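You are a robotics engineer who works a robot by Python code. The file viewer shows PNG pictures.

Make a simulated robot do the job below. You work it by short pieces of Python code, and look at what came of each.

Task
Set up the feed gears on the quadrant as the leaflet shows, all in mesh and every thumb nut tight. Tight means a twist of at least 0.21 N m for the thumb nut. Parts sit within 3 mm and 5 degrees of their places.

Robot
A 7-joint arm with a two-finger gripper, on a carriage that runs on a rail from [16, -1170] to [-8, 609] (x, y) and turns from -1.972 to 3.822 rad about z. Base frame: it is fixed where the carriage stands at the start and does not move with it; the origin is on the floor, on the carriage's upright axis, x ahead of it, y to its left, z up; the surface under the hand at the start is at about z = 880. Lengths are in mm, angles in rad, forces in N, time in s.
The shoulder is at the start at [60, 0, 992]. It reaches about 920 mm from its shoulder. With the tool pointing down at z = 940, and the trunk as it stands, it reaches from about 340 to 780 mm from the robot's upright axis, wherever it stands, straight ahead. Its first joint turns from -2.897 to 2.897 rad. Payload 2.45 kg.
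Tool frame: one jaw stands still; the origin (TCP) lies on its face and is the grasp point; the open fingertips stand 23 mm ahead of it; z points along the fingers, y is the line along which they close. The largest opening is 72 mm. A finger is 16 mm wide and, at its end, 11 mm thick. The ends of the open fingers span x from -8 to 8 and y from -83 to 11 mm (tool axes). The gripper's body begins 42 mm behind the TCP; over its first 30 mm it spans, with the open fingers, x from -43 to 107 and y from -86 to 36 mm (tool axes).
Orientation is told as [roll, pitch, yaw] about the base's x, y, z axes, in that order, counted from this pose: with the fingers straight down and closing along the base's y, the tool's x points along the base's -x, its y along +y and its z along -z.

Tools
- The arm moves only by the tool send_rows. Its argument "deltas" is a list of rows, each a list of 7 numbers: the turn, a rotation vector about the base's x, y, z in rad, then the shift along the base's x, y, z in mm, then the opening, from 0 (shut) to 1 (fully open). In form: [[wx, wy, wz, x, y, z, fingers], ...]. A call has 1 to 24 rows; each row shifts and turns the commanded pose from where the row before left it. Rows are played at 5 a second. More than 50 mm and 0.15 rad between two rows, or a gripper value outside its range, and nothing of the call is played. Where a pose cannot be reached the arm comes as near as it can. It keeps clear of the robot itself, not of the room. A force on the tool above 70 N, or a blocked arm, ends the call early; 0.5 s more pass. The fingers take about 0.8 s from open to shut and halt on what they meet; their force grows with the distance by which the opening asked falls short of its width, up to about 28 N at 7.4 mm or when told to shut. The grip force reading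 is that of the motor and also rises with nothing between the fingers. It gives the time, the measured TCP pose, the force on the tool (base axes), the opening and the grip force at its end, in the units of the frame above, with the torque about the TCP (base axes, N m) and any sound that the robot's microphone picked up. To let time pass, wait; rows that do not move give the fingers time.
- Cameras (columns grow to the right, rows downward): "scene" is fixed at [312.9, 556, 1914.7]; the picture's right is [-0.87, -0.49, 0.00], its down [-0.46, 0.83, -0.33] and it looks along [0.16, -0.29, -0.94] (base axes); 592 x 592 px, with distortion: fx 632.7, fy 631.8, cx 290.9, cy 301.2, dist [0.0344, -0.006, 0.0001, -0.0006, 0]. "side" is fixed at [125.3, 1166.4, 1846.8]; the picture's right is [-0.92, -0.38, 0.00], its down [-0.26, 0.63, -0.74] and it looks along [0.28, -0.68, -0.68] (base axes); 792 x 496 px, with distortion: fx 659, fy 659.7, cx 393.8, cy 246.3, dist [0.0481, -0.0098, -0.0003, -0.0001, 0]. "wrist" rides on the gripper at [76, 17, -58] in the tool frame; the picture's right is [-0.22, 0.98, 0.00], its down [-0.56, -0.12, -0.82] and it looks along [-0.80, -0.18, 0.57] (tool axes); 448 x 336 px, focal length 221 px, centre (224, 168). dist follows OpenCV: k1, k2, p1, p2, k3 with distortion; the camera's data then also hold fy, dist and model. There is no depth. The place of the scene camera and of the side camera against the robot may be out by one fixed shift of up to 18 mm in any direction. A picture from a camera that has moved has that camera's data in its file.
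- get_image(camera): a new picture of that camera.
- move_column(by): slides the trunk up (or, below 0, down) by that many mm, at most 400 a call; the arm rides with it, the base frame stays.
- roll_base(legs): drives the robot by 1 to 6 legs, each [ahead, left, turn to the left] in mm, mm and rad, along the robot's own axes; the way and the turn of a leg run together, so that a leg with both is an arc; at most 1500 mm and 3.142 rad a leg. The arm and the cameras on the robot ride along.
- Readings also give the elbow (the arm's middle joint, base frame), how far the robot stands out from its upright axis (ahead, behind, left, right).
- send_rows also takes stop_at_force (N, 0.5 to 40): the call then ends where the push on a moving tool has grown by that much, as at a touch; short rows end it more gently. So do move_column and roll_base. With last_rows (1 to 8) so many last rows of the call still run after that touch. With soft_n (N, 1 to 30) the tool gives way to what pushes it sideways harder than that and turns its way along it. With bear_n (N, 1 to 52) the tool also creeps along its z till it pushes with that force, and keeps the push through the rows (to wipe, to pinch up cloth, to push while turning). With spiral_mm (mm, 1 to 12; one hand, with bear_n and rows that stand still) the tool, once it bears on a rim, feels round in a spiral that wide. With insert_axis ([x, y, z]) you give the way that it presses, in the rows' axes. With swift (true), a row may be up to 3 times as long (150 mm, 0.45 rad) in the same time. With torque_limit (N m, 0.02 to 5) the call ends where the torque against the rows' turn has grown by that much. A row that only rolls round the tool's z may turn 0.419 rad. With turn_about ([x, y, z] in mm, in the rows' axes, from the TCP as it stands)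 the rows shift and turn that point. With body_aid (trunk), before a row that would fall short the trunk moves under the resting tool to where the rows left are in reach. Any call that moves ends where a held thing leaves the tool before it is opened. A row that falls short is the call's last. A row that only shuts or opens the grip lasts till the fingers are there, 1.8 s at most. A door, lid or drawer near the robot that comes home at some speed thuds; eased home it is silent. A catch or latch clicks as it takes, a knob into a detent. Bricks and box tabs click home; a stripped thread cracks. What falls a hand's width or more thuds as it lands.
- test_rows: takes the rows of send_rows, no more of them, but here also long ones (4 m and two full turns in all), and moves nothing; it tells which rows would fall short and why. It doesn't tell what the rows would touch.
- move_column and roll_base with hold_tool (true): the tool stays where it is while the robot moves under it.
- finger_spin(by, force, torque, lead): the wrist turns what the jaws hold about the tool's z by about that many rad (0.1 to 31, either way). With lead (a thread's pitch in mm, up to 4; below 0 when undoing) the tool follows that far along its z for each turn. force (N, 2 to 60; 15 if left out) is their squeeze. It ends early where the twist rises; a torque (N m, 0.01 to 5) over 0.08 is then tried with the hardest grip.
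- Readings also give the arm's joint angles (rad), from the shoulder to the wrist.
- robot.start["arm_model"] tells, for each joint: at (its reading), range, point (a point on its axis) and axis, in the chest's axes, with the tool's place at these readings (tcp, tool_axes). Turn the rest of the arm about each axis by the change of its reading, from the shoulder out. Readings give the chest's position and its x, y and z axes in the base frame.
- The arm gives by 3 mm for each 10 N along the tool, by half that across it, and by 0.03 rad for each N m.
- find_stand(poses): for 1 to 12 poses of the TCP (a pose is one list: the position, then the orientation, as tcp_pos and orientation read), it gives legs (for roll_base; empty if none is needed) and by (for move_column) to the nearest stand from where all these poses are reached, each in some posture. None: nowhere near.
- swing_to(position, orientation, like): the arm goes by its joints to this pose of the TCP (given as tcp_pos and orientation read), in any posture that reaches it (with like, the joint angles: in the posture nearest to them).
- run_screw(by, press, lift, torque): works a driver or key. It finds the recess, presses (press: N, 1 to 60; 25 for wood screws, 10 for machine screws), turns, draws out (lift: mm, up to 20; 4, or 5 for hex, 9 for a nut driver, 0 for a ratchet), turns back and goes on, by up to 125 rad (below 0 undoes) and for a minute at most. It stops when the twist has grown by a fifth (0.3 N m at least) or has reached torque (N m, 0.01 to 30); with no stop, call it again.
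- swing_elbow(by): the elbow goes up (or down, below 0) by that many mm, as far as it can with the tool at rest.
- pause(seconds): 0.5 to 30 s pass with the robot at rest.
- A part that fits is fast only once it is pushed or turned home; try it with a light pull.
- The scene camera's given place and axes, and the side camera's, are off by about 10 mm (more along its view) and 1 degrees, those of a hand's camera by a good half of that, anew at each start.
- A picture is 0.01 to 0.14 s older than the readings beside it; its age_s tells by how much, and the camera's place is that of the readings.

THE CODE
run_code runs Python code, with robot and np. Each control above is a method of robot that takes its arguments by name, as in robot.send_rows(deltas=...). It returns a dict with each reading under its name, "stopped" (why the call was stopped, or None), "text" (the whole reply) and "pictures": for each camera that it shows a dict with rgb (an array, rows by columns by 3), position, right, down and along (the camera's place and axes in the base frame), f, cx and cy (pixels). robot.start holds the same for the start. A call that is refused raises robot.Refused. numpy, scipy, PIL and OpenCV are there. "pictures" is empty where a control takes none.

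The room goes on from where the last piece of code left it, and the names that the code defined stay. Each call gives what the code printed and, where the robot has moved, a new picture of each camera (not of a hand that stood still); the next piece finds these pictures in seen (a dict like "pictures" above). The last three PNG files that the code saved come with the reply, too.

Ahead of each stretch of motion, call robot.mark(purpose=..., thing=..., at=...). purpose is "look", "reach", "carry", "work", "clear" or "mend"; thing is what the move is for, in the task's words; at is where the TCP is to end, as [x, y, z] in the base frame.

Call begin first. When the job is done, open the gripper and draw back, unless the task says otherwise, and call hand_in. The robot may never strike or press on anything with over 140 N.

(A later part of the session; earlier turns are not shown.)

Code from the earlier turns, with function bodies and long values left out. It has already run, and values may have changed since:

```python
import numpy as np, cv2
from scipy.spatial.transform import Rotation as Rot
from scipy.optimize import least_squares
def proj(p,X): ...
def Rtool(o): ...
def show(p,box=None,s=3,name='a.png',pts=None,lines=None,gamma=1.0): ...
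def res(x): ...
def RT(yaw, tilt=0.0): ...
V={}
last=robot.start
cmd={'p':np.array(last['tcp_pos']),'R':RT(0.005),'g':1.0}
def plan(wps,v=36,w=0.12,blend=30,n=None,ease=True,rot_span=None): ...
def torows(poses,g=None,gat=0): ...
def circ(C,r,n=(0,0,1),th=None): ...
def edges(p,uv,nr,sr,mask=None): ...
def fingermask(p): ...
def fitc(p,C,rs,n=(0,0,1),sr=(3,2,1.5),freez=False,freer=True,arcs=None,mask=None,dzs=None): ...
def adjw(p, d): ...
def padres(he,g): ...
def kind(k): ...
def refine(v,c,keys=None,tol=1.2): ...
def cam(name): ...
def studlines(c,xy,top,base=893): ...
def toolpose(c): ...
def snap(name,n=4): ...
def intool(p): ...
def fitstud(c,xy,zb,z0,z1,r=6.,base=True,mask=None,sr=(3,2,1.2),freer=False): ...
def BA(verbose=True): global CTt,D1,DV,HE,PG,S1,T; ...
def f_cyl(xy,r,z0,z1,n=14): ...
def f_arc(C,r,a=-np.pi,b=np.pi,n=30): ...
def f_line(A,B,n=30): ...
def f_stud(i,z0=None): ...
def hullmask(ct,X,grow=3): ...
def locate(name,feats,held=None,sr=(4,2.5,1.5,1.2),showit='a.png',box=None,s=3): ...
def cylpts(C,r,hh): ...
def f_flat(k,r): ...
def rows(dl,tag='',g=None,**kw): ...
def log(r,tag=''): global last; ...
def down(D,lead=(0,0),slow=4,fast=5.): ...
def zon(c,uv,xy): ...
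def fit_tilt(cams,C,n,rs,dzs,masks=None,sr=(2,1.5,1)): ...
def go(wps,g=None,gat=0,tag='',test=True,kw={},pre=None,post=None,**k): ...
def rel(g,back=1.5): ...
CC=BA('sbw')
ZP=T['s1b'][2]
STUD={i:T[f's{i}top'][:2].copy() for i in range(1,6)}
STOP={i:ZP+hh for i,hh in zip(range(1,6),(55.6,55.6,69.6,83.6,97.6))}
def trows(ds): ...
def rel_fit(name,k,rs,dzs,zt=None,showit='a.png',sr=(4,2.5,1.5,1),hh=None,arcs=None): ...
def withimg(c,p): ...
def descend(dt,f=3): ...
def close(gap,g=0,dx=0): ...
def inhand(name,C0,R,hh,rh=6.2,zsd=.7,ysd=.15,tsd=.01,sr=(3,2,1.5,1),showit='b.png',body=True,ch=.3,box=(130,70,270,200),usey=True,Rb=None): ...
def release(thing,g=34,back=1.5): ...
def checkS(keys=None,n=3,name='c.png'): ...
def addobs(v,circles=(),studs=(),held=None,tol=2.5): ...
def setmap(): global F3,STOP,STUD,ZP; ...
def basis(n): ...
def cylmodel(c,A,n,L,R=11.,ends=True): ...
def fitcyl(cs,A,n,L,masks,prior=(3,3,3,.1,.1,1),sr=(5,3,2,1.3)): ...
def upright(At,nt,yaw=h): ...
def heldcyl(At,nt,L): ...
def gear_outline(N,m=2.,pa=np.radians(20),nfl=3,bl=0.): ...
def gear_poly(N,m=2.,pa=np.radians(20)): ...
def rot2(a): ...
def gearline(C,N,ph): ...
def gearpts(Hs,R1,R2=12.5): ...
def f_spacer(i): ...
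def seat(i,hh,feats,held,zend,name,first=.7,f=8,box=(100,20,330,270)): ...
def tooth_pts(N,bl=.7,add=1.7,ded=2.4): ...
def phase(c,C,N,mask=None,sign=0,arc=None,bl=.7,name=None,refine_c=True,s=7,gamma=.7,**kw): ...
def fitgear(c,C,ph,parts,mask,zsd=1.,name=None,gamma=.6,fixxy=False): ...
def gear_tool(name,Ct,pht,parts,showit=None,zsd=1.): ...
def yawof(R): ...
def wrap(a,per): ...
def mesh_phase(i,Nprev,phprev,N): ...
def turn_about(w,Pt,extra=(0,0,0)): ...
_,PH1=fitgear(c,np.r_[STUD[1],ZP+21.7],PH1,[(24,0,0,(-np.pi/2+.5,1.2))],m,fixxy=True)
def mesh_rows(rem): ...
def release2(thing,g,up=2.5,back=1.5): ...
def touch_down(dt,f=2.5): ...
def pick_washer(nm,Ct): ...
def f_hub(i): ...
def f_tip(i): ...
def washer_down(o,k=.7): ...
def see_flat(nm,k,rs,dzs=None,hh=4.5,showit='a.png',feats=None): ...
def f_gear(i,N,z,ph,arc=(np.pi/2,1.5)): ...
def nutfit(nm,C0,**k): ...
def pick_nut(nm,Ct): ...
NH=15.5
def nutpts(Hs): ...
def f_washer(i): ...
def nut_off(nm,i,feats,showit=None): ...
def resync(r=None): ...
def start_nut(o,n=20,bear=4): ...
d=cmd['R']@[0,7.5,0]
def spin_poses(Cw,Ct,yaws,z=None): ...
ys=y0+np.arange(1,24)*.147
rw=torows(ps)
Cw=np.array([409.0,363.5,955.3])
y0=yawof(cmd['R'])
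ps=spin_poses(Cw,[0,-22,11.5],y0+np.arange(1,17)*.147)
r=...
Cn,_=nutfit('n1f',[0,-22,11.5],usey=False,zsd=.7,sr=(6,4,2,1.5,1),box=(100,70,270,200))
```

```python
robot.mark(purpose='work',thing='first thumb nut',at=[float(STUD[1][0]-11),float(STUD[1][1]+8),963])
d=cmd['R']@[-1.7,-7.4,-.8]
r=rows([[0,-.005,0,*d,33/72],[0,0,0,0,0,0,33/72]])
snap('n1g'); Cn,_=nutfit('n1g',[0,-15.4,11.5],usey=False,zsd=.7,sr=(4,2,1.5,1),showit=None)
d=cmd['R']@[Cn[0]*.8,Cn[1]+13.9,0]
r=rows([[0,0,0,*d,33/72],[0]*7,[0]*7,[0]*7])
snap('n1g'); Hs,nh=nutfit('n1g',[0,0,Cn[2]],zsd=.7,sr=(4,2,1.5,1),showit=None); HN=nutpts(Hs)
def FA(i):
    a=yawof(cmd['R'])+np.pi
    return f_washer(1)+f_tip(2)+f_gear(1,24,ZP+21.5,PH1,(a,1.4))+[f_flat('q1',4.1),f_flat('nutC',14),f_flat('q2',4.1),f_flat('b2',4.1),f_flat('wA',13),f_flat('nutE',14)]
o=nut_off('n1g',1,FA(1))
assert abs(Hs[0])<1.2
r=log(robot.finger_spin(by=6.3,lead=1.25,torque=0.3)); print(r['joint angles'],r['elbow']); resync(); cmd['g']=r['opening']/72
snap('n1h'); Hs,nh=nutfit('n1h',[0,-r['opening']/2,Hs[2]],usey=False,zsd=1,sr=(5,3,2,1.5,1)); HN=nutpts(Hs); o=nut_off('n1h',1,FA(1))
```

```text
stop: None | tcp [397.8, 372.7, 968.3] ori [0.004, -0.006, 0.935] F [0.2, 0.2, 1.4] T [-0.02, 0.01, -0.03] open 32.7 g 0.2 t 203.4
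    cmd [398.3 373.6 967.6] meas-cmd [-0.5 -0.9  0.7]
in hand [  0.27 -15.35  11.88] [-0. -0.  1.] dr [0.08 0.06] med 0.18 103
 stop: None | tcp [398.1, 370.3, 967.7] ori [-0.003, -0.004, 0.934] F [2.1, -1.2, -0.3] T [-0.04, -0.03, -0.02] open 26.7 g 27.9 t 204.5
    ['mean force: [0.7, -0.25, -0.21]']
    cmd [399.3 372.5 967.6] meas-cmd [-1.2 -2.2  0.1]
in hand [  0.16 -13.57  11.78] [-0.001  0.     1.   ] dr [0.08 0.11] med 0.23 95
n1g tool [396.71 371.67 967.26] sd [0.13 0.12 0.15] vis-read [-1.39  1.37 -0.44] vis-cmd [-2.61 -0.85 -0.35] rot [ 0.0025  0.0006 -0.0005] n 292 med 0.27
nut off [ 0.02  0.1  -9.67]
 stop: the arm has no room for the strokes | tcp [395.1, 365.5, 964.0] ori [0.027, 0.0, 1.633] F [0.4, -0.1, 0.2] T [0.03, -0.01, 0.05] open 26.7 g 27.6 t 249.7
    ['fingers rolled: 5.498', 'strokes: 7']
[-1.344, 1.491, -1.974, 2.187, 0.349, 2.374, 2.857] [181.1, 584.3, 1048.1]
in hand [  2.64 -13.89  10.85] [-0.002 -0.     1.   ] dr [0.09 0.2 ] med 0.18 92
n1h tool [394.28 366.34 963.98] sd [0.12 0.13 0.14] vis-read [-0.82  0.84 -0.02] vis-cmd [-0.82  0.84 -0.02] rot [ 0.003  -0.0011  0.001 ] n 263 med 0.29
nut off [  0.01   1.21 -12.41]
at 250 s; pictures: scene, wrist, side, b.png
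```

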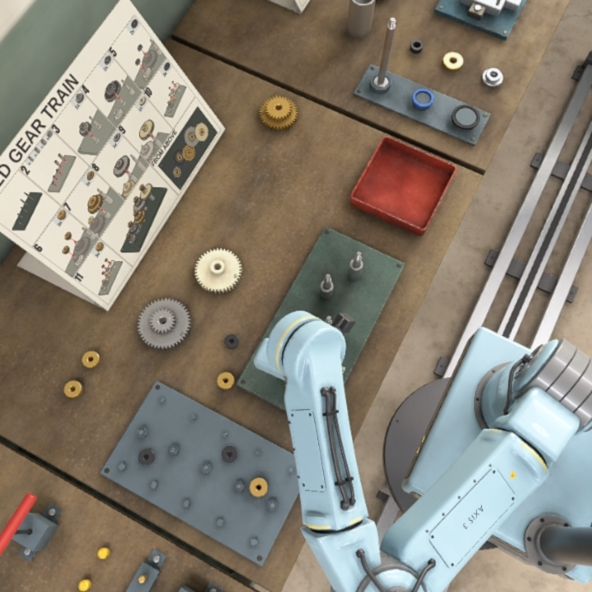

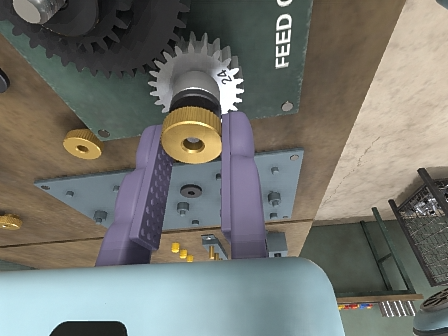

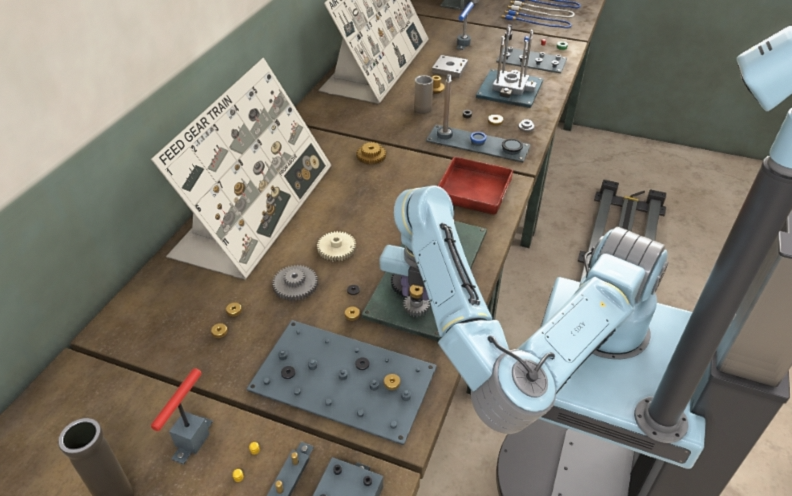

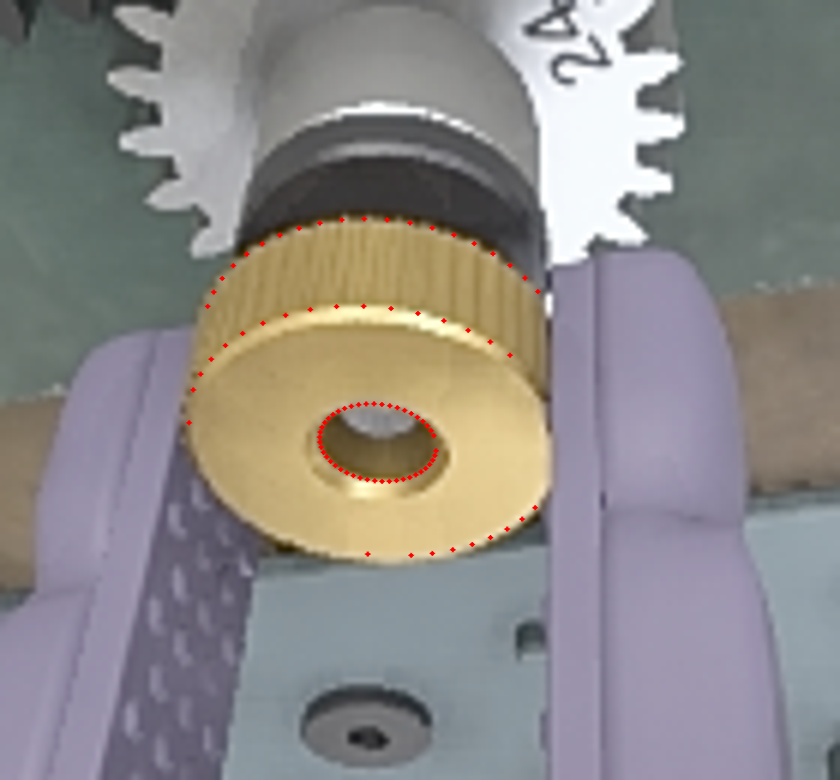

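```python
def nut_height(nm,i,z0,c=None,showit=None,xysd=.25):
    c=c or CC[nm];m=fingermask(V[nm]);x=np.zeros(5);C0=np.r_[STUD[i],z0];d=c['position']-C0;a0=np.arctan2(d[1],d[0]);th=np.linspace(0,2*np.pi,48,endpoint=False)
    def model(x):
        C=C0+x[:3];L=[(C-[0,0,.4],13.9+x[3],th),(C-[0,0,.5],4.2+x[4],th),(C-[0,0,9.],14.3,a0+np.linspace(-1.3,1.3,24))]
        U=np.concatenate([proj(c,circ(cc,r,th=t)) for cc,r,t in L]);N=np.concatenate([proj(c,circ(cc,r,th=t+.01)) for cc,r,t in L])-U;N=np.c_[N[:,1],-N[:,0]];return U,N/np.linalg.norm(N,axis=1)[:,None]
    for s_ in (5,3,2,1.2):
        U,N=model(x);e,ok,_=edges(c,U,N,s_,m)
        def f(x):
            r=((model(x)[0]-e)*N).sum(1)[ok]/.4;return np.r_[np.sign(r)*np.sqrt(np.log1p(r*r))*.5,x/[xysd,xysd,5,.25,.25]]
        x=least_squares(f,x).x
    U,N=model(x);print(nm,'nut bottom below tip',round(z0+x[2]-NH-STOP[i],2),'xy',x[:2].round(2),'med',np.median(np.abs(((U-e)*N).sum(1)[ok])).round(2))
    if showit: u=proj(c,C0)[0].round();show(c,box=(u[0]-60,u[1]-75,u[0]+60,u[1]+40),s=7,pts=U[ok],name=showit,gamma=.8)
    return z0+x[2]
for nm in ('n1c','n1d','n1g','n1h'): zn=nut_height(nm,1,STOP[1]+NH-10.5,showit='a.png')
print(last['text'])
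```

```text
n1c nut bottom below tip -10.14 xy [0.02 0.26] med 0.24
n1d nut bottom below tip -9.62 xy [-0.06  0.19] med 0.26
n1g nut bottom below tip -9.74 xy [0.02 0.05] med 0.19
n1h nut bottom below tip -11.22 xy [0.04 0.09] med 0.27
clock: 249.7
tcp_pos: [395.1, 365.5, 964.0]
orientation: [0.027, 0.0, 1.633]
contact_force: [0.4, -0.1, 0.2]
ft_torque: [0.03, -0.01, 0.05]
opening: 26.7
grasp_force: 27.6
joint angles: [-1.344, 1.491, -1.974, 2.187, 0.349, 2.374, 2.857]
elbow: [181.1, 584.3, 1048.1]
trunk travel left (down, up): [-481.0, 109.0]
robot x, y, heading: [-3.3, 198.8, 0.004]
stands out: [481.0, 228.0, 622.0, 1580.0]
chest position: [-3.9, 197.6, 999.6]
chest axes: [[1.0, 0.0055, 0.0], [-0.0055, 1.0, 0.0], [0.0, 0.0, 1.0]]
fingers rolled: 5.498
strokes: 7
stopped: the arm has no room for the strokes
at 250 s; pictures: a.png
```

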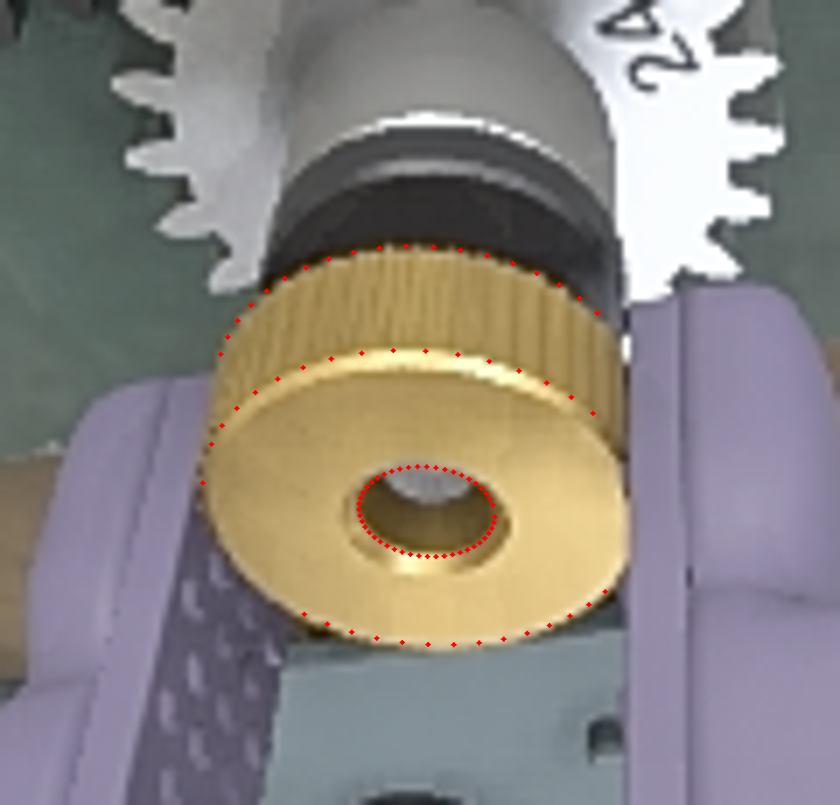

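```python
robot.mark(purpose='mend',thing='first thumb nut',at=[float(STUD[1][0]-11),float(STUD[1][1]+8),966])
d=cmd['R']@[0,7,0]
r=log(robot.send_rows(deltas=[[0,0,0,0,0,0,42/72],[0,0,0,float(d[0]),float(d[1]),1.5,42/72],[0,0,0,0,0,0,42/72]])); resync(); cmd['g']=42/72
snap('n1i'); Cn,_=nutfit('n1i',[2,-21,11.5],usey=False,zsd=.7,tsd=.03,sr=(6,4,2,1.5,1),showit=None)
Cw=cmd['p']+cmd['R']@Cn; print(Cw,r['orientation'])
assert np.linalg.norm(Cw[:2]-STUD[1])<3.5
Cw=np.r_[(Cw[:2]+STUD[1]+[.8,-.5])/2,954.2]
y0=yawof(cmd['R']); ys=y0+np.arange(1,39)*.146; ps=spin_poses(Cw,[0,-21,11.7],ys)
r=rows(torows(ps[:19]),stop_at_force=8); assert not r['stopped']
r=rows(torows(ps[19:]),stop_at_force=8); print(r['joint angles'],r['elbow'])
snap('n1j'); Cn,_=nutfit('n1j',[0,-21,11.5],usey=False,zsd=.7,sr=(6,4,2,1.5,1),box=(100,70,270,200))
```

```text
stop: None | tcp [387.1, 367.2, 966.7] ori [0.027, 0.0, 1.633] F [-0.8, 0.3, -0.8] T [0.01, 0.01, 0.01] open 41.8 g 0.0 t 250.7
in hand [  3.8  -21.14  12.25] [-0.019 -0.     1.   ] dr [-0.09  0.06] med 0.22 112
[408.09615188 364.69961542 953.88290879] [0.027, 0.0, 1.633]
 stop: None | tcp [429.7, 355.4, 964.7] ori [-0.005, 0.0, -1.875] F [0.0, 0.4, -0.9] T [0.0, 0.03, 0.03] open 41.8 g 0.0 t 255.1
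    cmd [428.3 357.5 965.9] meas-cmd [ 1.4 -2.1 -1.2]
 stop: None | tcp [392.9, 374.9, 964.6] ori [-0.004, -0.002, 0.898] F [0.5, 0.1, -0.5] T [-0.04, -0.03, 0.01] open 41.8 g 0.1 t 259.4
    cmd [391.8 376.9 965.9] meas-cmd [ 1.1 -2.  -1.3]
[-1.14, 0.374, -0.801, 2.196, 0.185, 0.836, -1.049] [153.1, 344.6, 1366.1]
in hand [ -1.15 -21.07  11.03] [-0.001 -0.     1.   ] dr [0.17 0.09] med 0.21 117
at 259 s; pictures: scene, wrist, side, b.png
```

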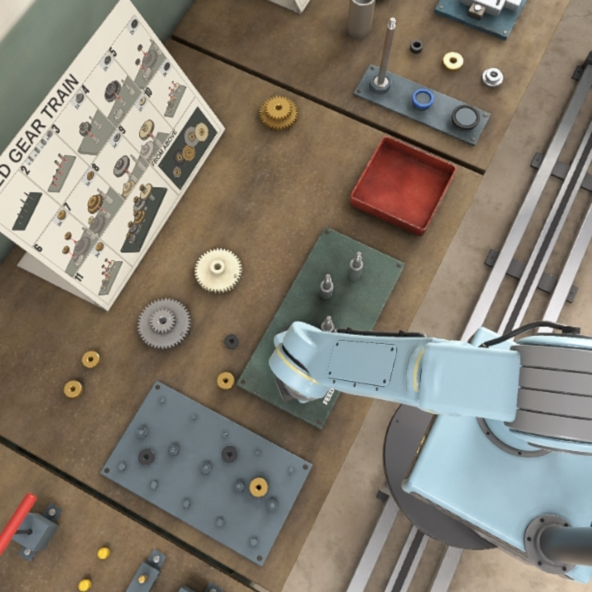

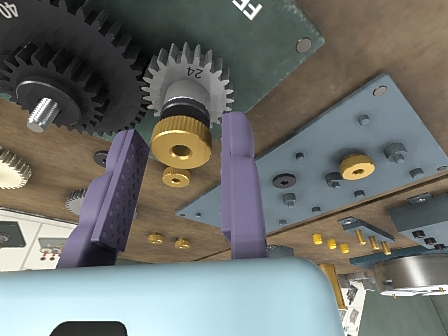

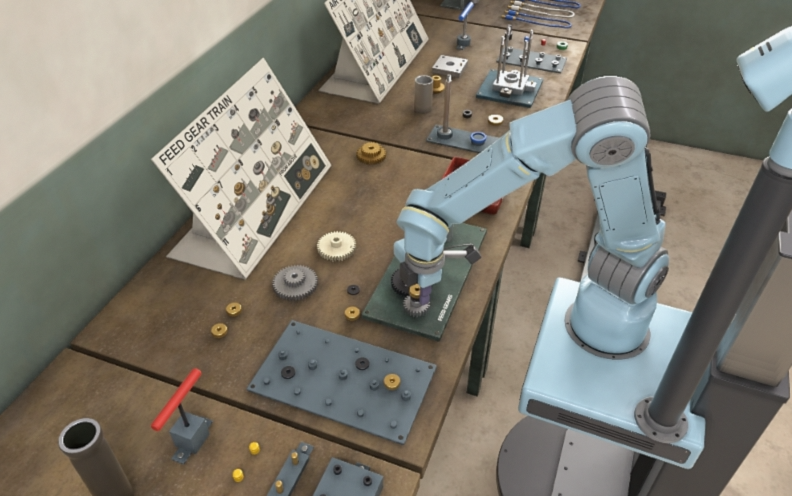

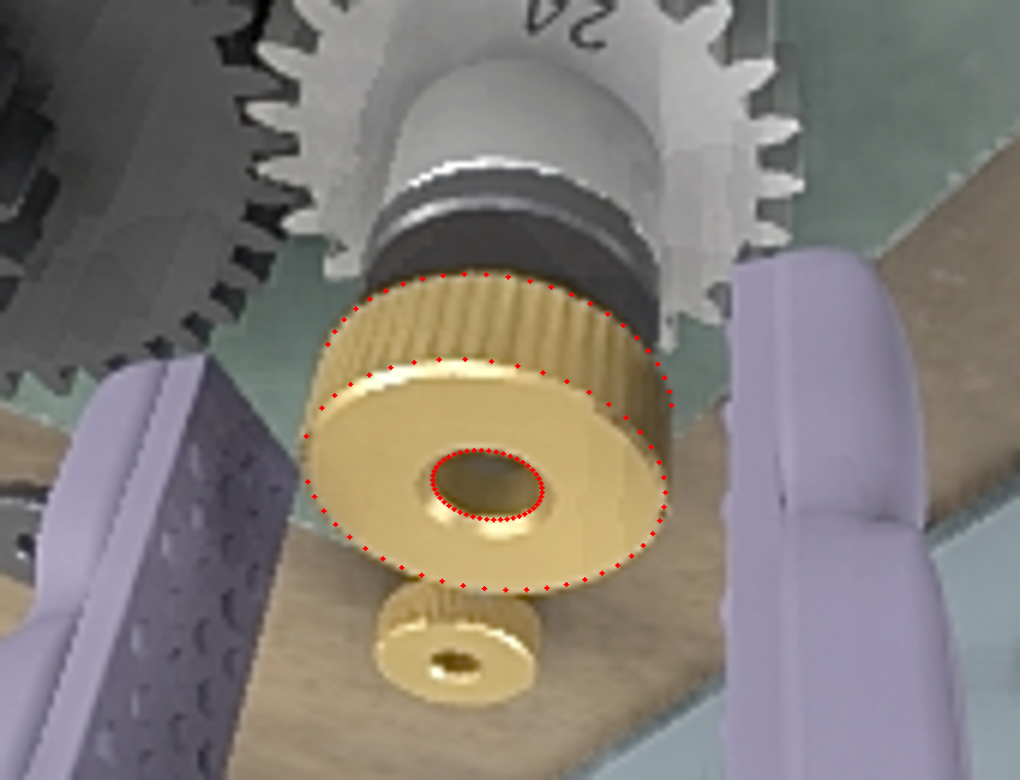

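```python
NC=np.array([0,-14.0,11.7])
def twist(r):
    """clockwise twist put into the nut, from the force and torque readings"""
    b=Rtool(r['orientation'])@NC/1000; F=np.array(r['contact_force']); return r['ft_torque'][2]-(b[0]*F[1]-b[1]*F[0])
def regrip(Cn,g):
    d=cmd['R']@[Cn[0]*.7,Cn[1]-NC[1],(Cn[2]-NC[2])*.5]
    return rows([[0,0,0,*d,32/72],[0,0,0,0,0,0,g/72],[0,0,0,0,0,0,g/72]],tag='grip')
def stroke(n=23,step=.147,lim=.2,tag='turn',**kw):
    R_=[[0,0,-step,0,0,-1.25*step/2/np.pi,float(cmd['g'])]]*n; b=cmd['R']@NC; ctr=cmd['p']+b; y0=yawof(cmd['R'])
    r=log(robot.send_rows(deltas=R_,turn_about=b.tolist(),torque_limit=lim,**kw),tag)
    a=step*n
    if r['stopped']: a=(y0-r['orientation'][2]+.3)%(2*np.pi)-.3
    cmd['R']=Rot.from_rotvec([0,0,-a]).as_matrix()@cmd['R']; cmd['p']=ctr+[0,0,-1.25*a/2/np.pi]-cmd['R']@NC
    print('    turned',round(a,2),'twist',round(twist(r),3),'q7',r['joint angles'][6],'elbow',r['elbow'],'meas-cmd',(np.array(r['tcp_pos'])-cmd['p']).round(1)); return r,a
def back(a,gap=4.5):
    ctr=cmd['p']+cmd['R']@NC; n=int(np.ceil(a/.149)); g=(28.2+2*gap)/72; Ct=NC-[0,gap,0]; y0=yawof(cmd['R']); Rc=cmd['R']
    ps=[(ctr-Rot.from_rotvec([0,0,a*k/n]).as_matrix()@Rc@Ct,Rot.from_rotvec([0,0,a*k/n]).as_matrix()@Rc) for k in range(1,n+1)]
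    R_=[[0,0,0,0,0,0,g]]+torows(ps,g=g*72)
    for k in range(0,len(R_),24): r=rows(R_[k:k+24],tag='back')
    return r
robot.mark(purpose='work',thing='first thumb nut',at=[float(STUD[1][0]-11),float(STUD[1][1]+8),963])
r=regrip(Cn,24.4)
r,a=stroke()
snap('n1k'); Hs,nh=nutfit('n1k',NC,zsd=1,sr=(4,2,1.5,1)); HN=nutpts(Hs); o=nut_off('n1k',1,FA(1)); zn=nut_height('n1k',1,zn-.6)
```

```text
grip stop: None | tcp [398.7, 371.5, 964.7] ori [0.002, 0.001, 0.89] F [-2.1, 1.3, 1.2] T [0.01, 0.05, 0.01] open 27.3 g 9.2 t 260.8
    ['mean force: [-3.67, 0.65, -0.32]']
    cmd [397.9 373.1 966.2] meas-cmd [ 0.8 -1.6 -1.5]
turn stop: None | tcp [417.5, 352.5, 965.6] ori [-0.006, 0.001, -2.486] F [-3.3, -0.4, 1.6] T [-0.05, 0.07, 0.05] open 27.3 g 9.2 t 266.2
    turned 3.38 twist 0.01 q7 1.279 elbow [155.2, 538.3, 1202.3] meas-cmd [ 0.1 -0.8  0. ]
in hand [ -0.36 -13.87  12.27] [-0.003  0.     1.   ] dr [0.08 0.05] med 0.27 99
n1k tool [416.55 352.82 965.2 ] sd [0.14 0.16 0.17] vis-read [-0.95  0.32 -0.4 ] vis-cmd [-0.84 -0.51 -0.36] rot [ 0.0034  0.0032 -0.0041] n 183 med 0.24
nut off [  0.08   0.24 -12.19]
n1k nut bottom below tip -12.47 xy [-0.11  0.13] med 0.23
at 266 s; pictures: scene, wrist, side, b.png
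```

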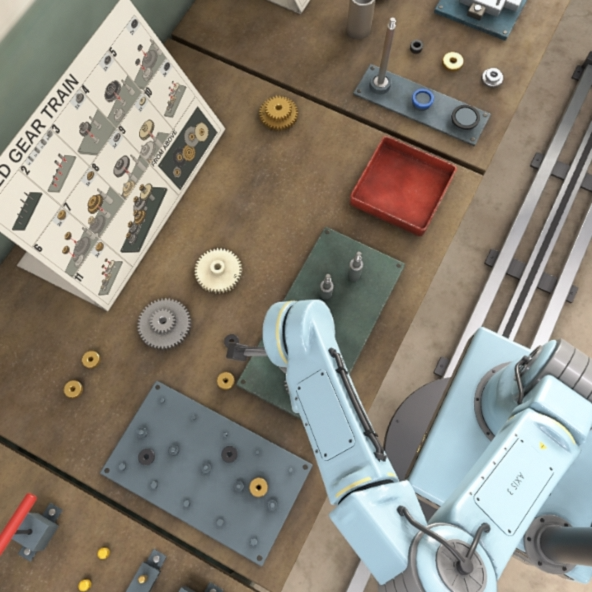

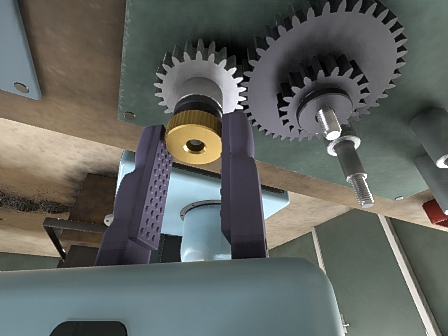

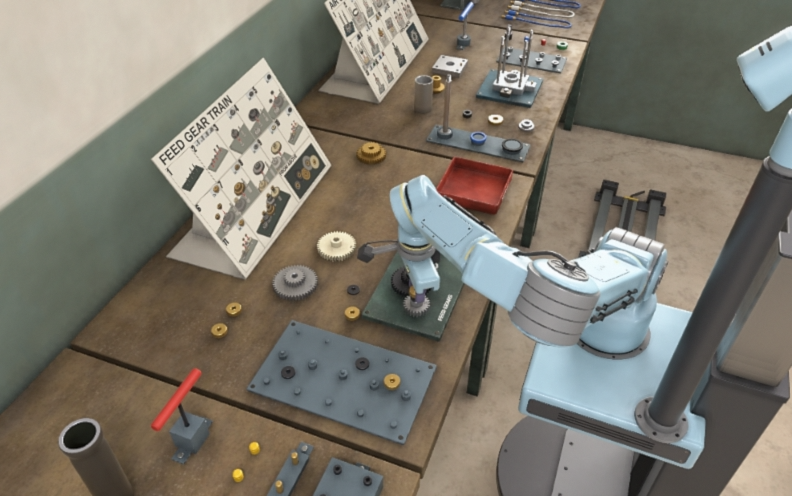

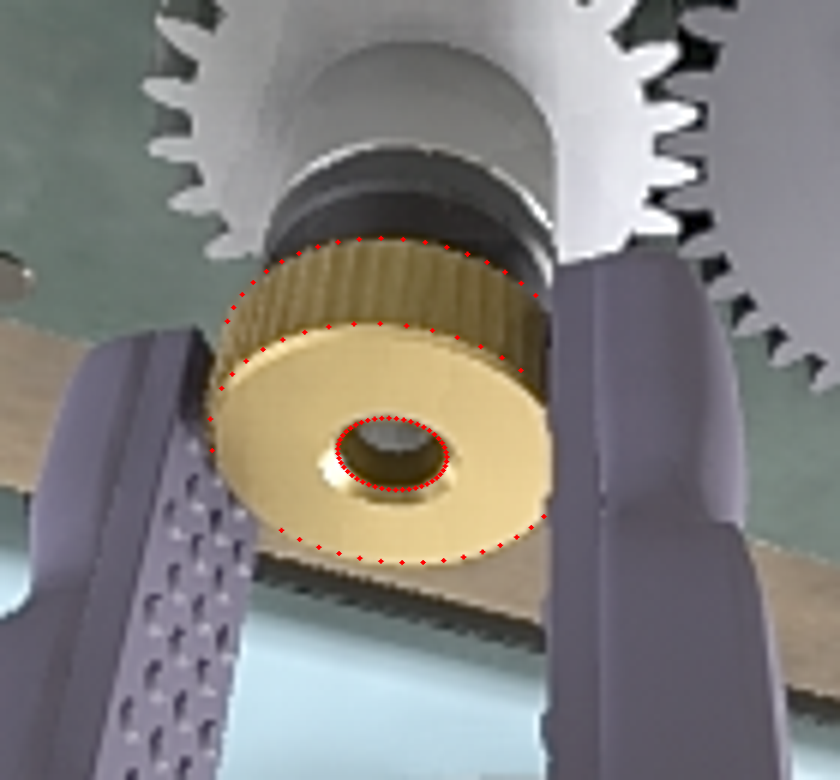

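```python
import inspect
ctr=cmd['p']+cmd['R']@NC
robot.mark(purpose='work',thing='thumb nut on stud 1',at=(ctr-RT(.9)@NC).round(1).tolist())
r=back(3.38)
print(r['joint angles'],r['elbow'],r["joints allow a turn about the tool's z of"])
snap('n1b1'); Cn,nn=nutfit('n1b1',[0,-18.5,11.7],usey=False,sr=(5,3,2,1.5,1),showit='c.png')
```

```text
back stop: None | tcp [395.0, 374.7, 965.9] ori [-0.002, 0.0, 0.895] F [0.2, 0.7, 0.0] T [-0.02, -0.02, -0.02] open 37.4 g 0.1 t 272.4
    cmd [394.4 375.9 965.6] meas-cmd [ 0.6 -1.2  0.3]
[-1.143, 0.38, -0.815, 2.187, 0.192, 0.85, -1.065] [155.7, 348.0, 1365.0] [6.109, -3.142]
in hand [ -0.44 -17.78  11.99] [-0.004 -0.     1.   ] dr [0.14 0.11] med 0.25 114
at 272 s; pictures: scene, wrist, side, c.png
```

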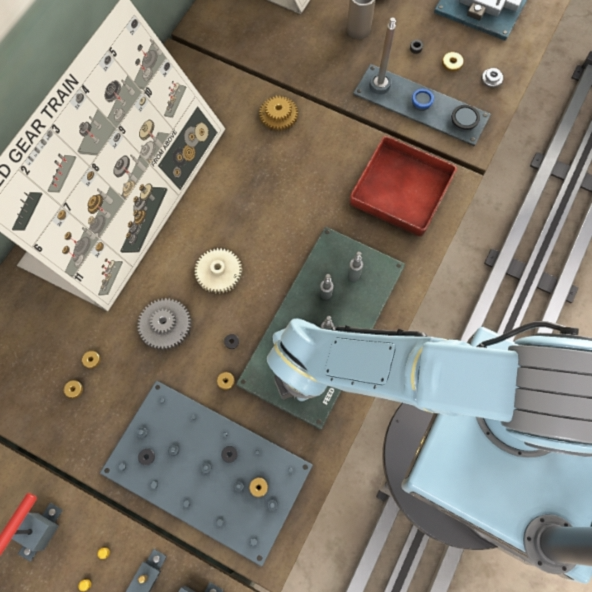

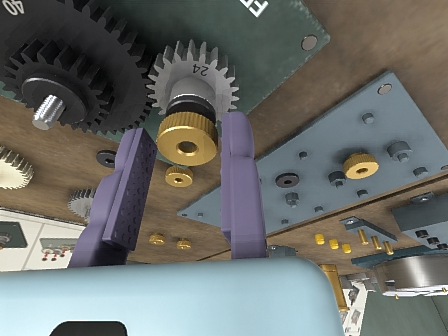

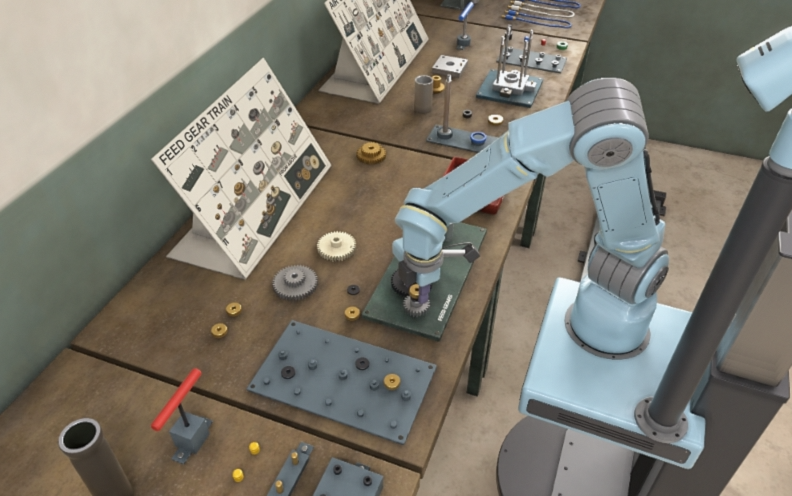

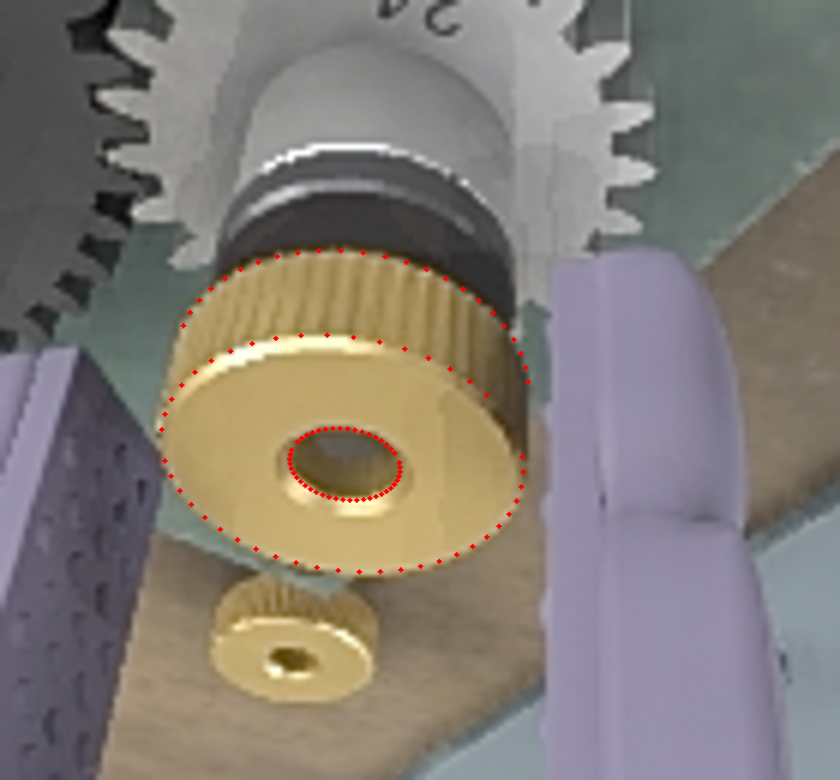

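```python
r=regrip(Cn,24.4)
r,a=stroke(n=24,lim=.16)
print(r['text'])
```

```text
grip stop: None | tcp [398.7, 372.4, 964.7] ori [-0.002, 0.002, 0.897] F [-0.5, -0.8, 0.5] T [0.0, -0.04, 0.04] open 27.2 g 10.8 t 273.2
    ['mean force: [0.32, -0.78, 0.35]']
    cmd [397.5 373.8 965.4] meas-cmd [ 1.2 -1.4 -0.7]
turn stop: None | tcp [416.3, 351.1, 966.1] ori [-0.004, 0.004, -2.633] F [-1.2, -1.0, 0.0] T [0.0, 0.0, 0.02] open 27.2 g 10.9 t 279.6
    turned 3.53 twist -0.002 q7 1.388 elbow [155.3, 544.1, 1188.6] meas-cmd [ 1.  -1.8  1.4]
clock: 279.6
tcp_pos: [416.3, 351.1, 966.1]
orientation: [-0.004, 0.004, -2.633]
contact_force: [-1.2, -1.0, 0.0]
ft_torque: [0.0, 0.0, 0.02]
opening: 27.2
grasp_force: 10.9
joint angles: [-1.391, 1.086, -1.674, 2.159, 0.611, 1.662, 1.388]
elbow: [155.3, 544.1, 1188.6]
joints allow a turn about the tool's z of: [2.618, -6.283]
trunk travel left (down, up): [-481.0, 109.0]
robot x, y, heading: [-3.4, 198.8, 0.004]
stands out: [525.0, 228.0, 622.0, 1580.0]
chest position: [-3.5, 198.2, 998.5]
chest axes: [[1.0, 0.0056, 0.0], [-0.0056, 1.0, 0.0001], [0.0, -0.0001, 1.0]]
at 280 s; pictures: scene, wrist, side
```

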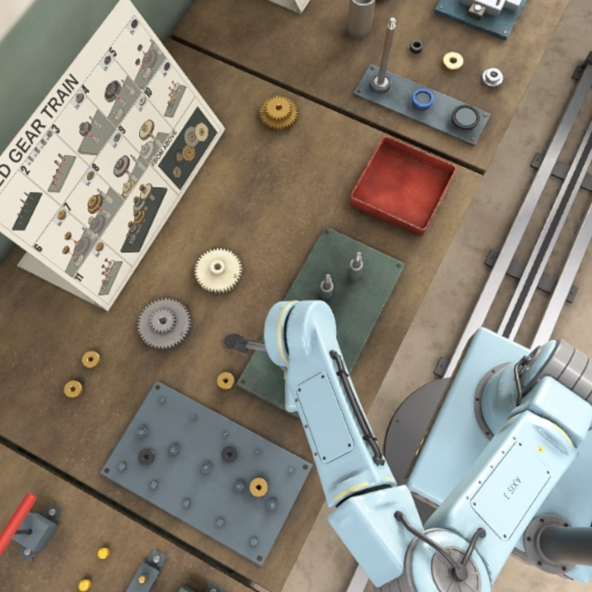

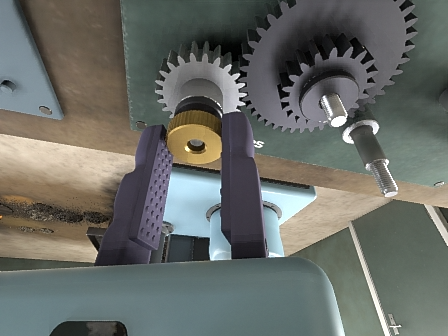

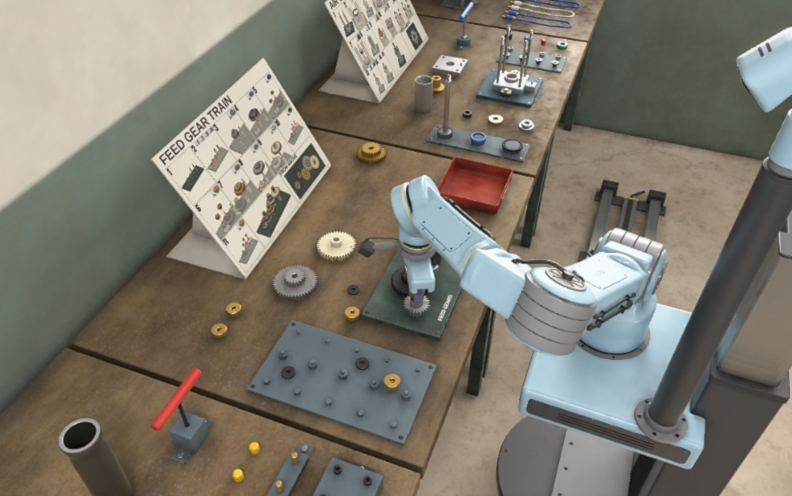

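```python
def cycle(nm,aback,n=23,lim=.16,g=24.4,step=.147,showit=None):
    r=back(aback)
    snap(nm); Cn,nn=nutfit(nm,[0,-18.3,11.9],usey=False,sr=(5,3,2,1.5,1),showit=showit)
    assert abs(Cn[0])<2.5 and -21<Cn[1]<-15.5 and 10<Cn[2]<14,Cn
    r=regrip(Cn,g); assert 25.5<r['opening']<29
    return stroke(n=n,step=step,lim=lim)
r,a=cycle('n1b2',3.42,n=22,showit='c.png')
print(r['text'])
```

```text
back stop: None | tcp [396.3, 377.9, 967.1] ori [0.0, 0.0, 0.791] F [-0.1, 0.1, 0.3] T [-0.02, 0.0, 0.03] open 37.1 g 0.0 t 285.2
    cmd [395.3 378.1 964.7] meas-cmd [ 1.  -0.2  2.4]
in hand [  1.04 -18.9   13.33] [-0.003 -0.     1.   ] dr [0.06 0.1 ] med 0.28 116
grip stop: None | tcp [400.5, 373.8, 966.1] ori [0.003, 0.001, 0.788] F [-0.1, -0.4, 2.8] T [-0.02, 0.03, 0.0] open 27.2 g 10.4 t 286.0
    ['mean force: [-0.29, -0.56, 2.84]']
    cmd [398.3 374.2 963.9] meas-cmd [ 2.2 -0.4  2.2]
turn stop: None | tcp [416.8, 351.7, 965.2] ori [-0.003, 0.0, -2.444] F [-3.7, -2.9, 0.6] T [-0.02, 0.02, 0.1] open 27.2 g 10.6 t 290.9
    turned 3.23 twist 0.034 q7 1.257 elbow [155.6, 533.6, 1206.3] meas-cmd [-0.4 -1.8  2. ]
clock: 290.9
tcp_pos: [416.8, 351.7, 965.2]
orientation: [-0.003, 0.0, -2.444]
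contact_force: [-3.7, -2.9, 0.6]
ft_torque: [-0.02, 0.02, 0.1]
opening: 27.2
grasp_force: 10.6
joint angles: [-1.393, 1.04, -1.632, 2.154, 0.614, 1.595, 1.257]
elbow: [155.6, 533.6, 1206.3]
joints allow a turn about the tool's z of: [2.793, -6.283]
trunk travel left (down, up): [-481.0, 109.0]
robot x, y, heading: [-3.3, 198.8, 0.004]
stands out: [522.0, 228.0, 622.0, 1580.0]
chest position: [-2.7, 198.1, 998.1]
chest axes: [[1.0, 0.0056, 0.0002], [-0.0056, 1.0, 0.0002], [-0.0002, -0.0002, 1.0]]
at 291 s; pictures: scene, wrist, side, c.png
```

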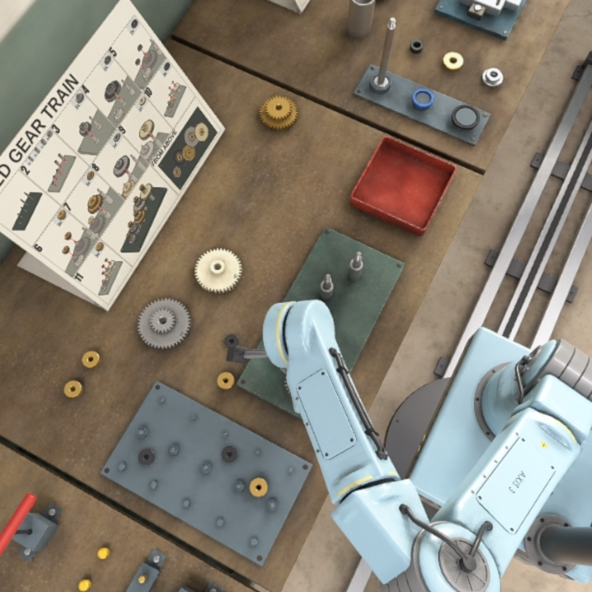

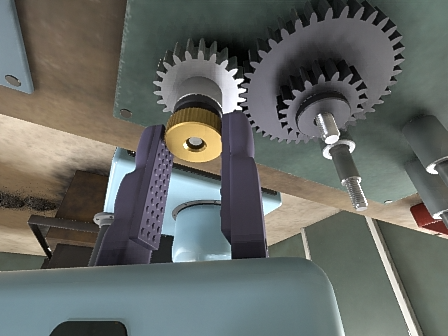

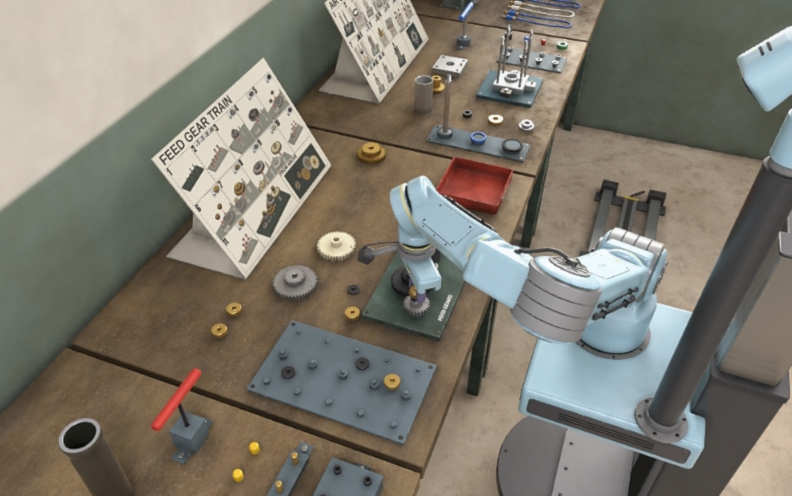

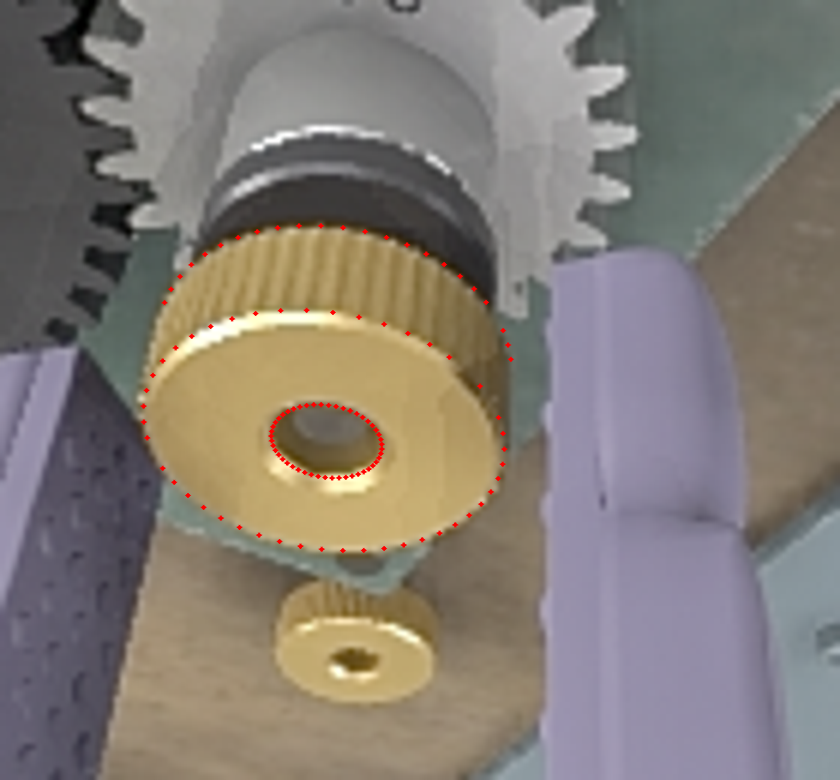

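```python
r,a=cycle('n1b3',3.40,n=22,showit='c.png')
print(r['text'])
```

```text
back stop: None | tcp [394.0, 374.0, 965.6] ori [-0.003, -0.003, 0.957] F [-0.7, -0.1, -0.2] T [0.05, -0.02, 0.01] open 37.3 g 0.0 t 296.8
    cmd [393.1 375.  963.2] meas-cmd [ 0.9 -1.   2.4]
in hand [  0.14 -19.27  12.8 ] [ 0. -0.  1.] dr [0.06 0.05] med 0.25 114
grip stop: None | tcp [398.1, 369.1, 965.5] ori [-0.002, -0.003, 0.957] F [-0.2, 0.2, 0.5] T [0.0, -0.03, 0.04] open 27.2 g 11.1 t 298.1
    ['mean force: [0.04, 0.19, 0.32]']
    cmd [397.4 371.9 962.7] meas-cmd [ 0.7 -2.8  2.8]
turn stop: None | tcp [418.4, 354.8, 964.9] ori [-0.005, 0.003, -2.275] F [-7.6, 1.8, 1.8] T [0.03, 0.14, 0.12] open 27.2 g 11.1 t 302.9
    turned 3.23 twist 0.07 q7 1.157 elbow [152.8, 520.5, 1221.4] meas-cmd [-1.   0.1  2.8]
clock: 302.9
tcp_pos: [418.4, 354.8, 964.9]
orientation: [-0.005, 0.003, -2.275]
contact_force: [-7.6, 1.8, 1.8]
ft_torque: [0.03, 0.14, 0.12]
opening: 27.2
grasp_force: 11.1
joint angles: [-1.393, 0.976, -1.593, 2.138, 0.597, 1.534, 1.157]
elbow: [152.8, 520.5, 1221.4]
joints allow a turn about the tool's z of: [2.967, -6.283]
trunk travel left (down, up): [-475.0, 115.0]
robot x, y, heading: [-3.4, 198.9, 0.004]
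stands out: [517.0, 228.0, 622.0, 1580.0]
chest position: [-4.2, 197.7, 991.2]
chest axes: [[1.0, 0.0057, 0.0006], [-0.0057, 1.0, -0.0001], [-0.0006, 0.0001, 1.0]]
at 303 s; pictures: scene, wrist, side, c.png
```

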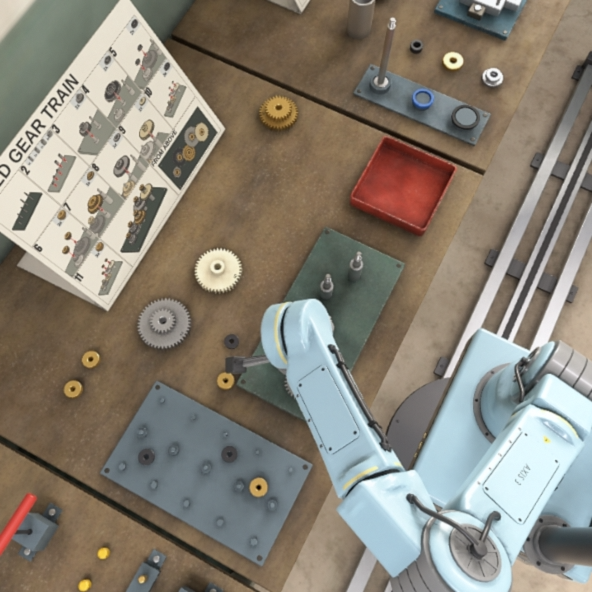

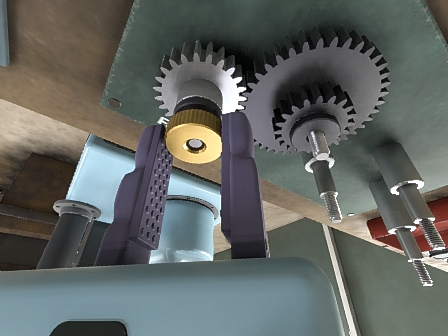

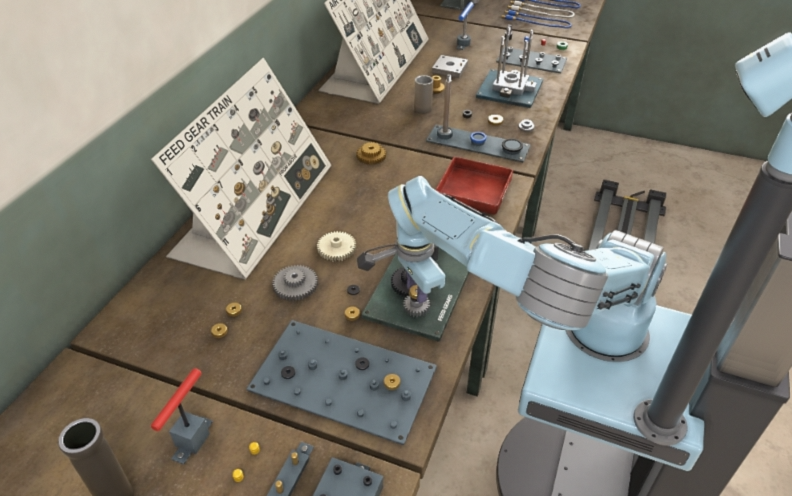

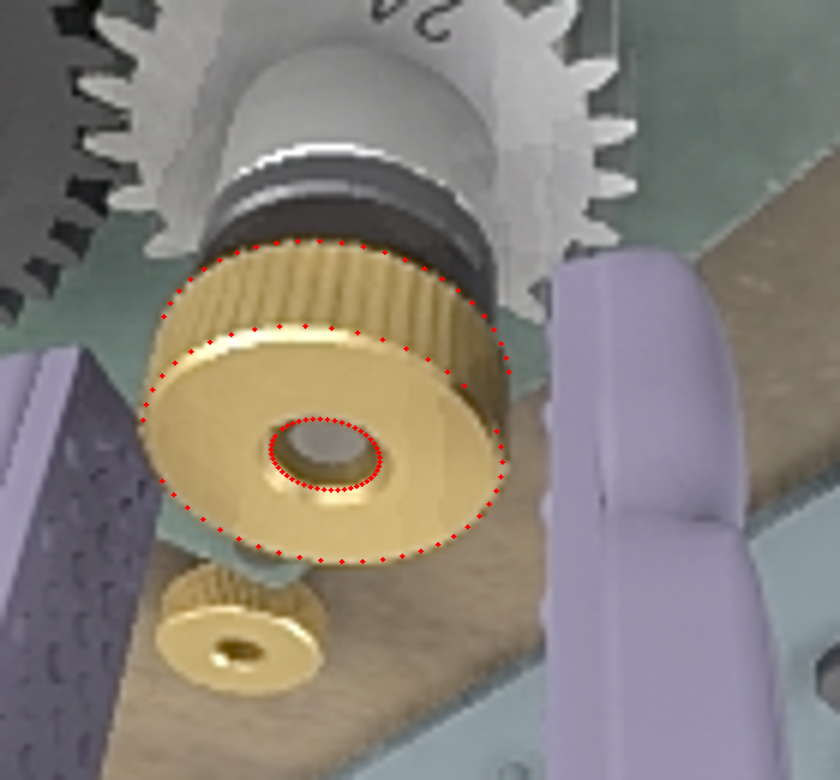

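```python
def twavg(n=8):
    L=[robot.get_image(camera='wrist') for _ in range(n)]
    if 'ft_torque' not in L[0]: print(L[0].keys()); return
    print([round(twist(x),3) for x in L], np.mean([x['contact_force'] for x in L],0).round(2), np.mean([x['ft_torque'] for x in L],0).round(3), L[-1]['clock'])
    return np.mean([twist(x) for x in L])
print(twavg())
snap('n1s3'); Cn,nn=nutfit('n1s3',[0,-14,12.5],sr=(4,3,2,1.5,1),showit='c.png')
c,tp,tR=locate('n1s3',FA(1),held=nutpts(Cn),showit='b.png')
print('nut top',(tp+tR@Cn).round(2),'bottom below tip',round((tp+tR@Cn)[2]-NH-STOP[1],2))
nut_height('n1s3',1,(tp+tR@Cn)[2],showit='a.png')
```

```text
dict_keys(['stopped', 'text', 'taken', 'pictures'])
None
in hand [ -0.13 -13.82  12.53] [-0.003  0.     1.   ] dr [0.07 0.11] med 0.32 95
n1s3 tool [418.38 354.62 963.33] sd [0.15 0.16 0.18] vis-read [-0.02 -0.18 -1.57] vis-cmd [-1.04 -0.04  1.27] rot [0.007  0.0025 0.0041] n 142 med 0.19
nut top [407.73 363.56 950.89] bottom below tip -14.29
n1s3 nut bottom below tip -14.52 xy [-0.07  0.04] med 0.28
at 303 s; pictures: c.png, b.png, a.png
```

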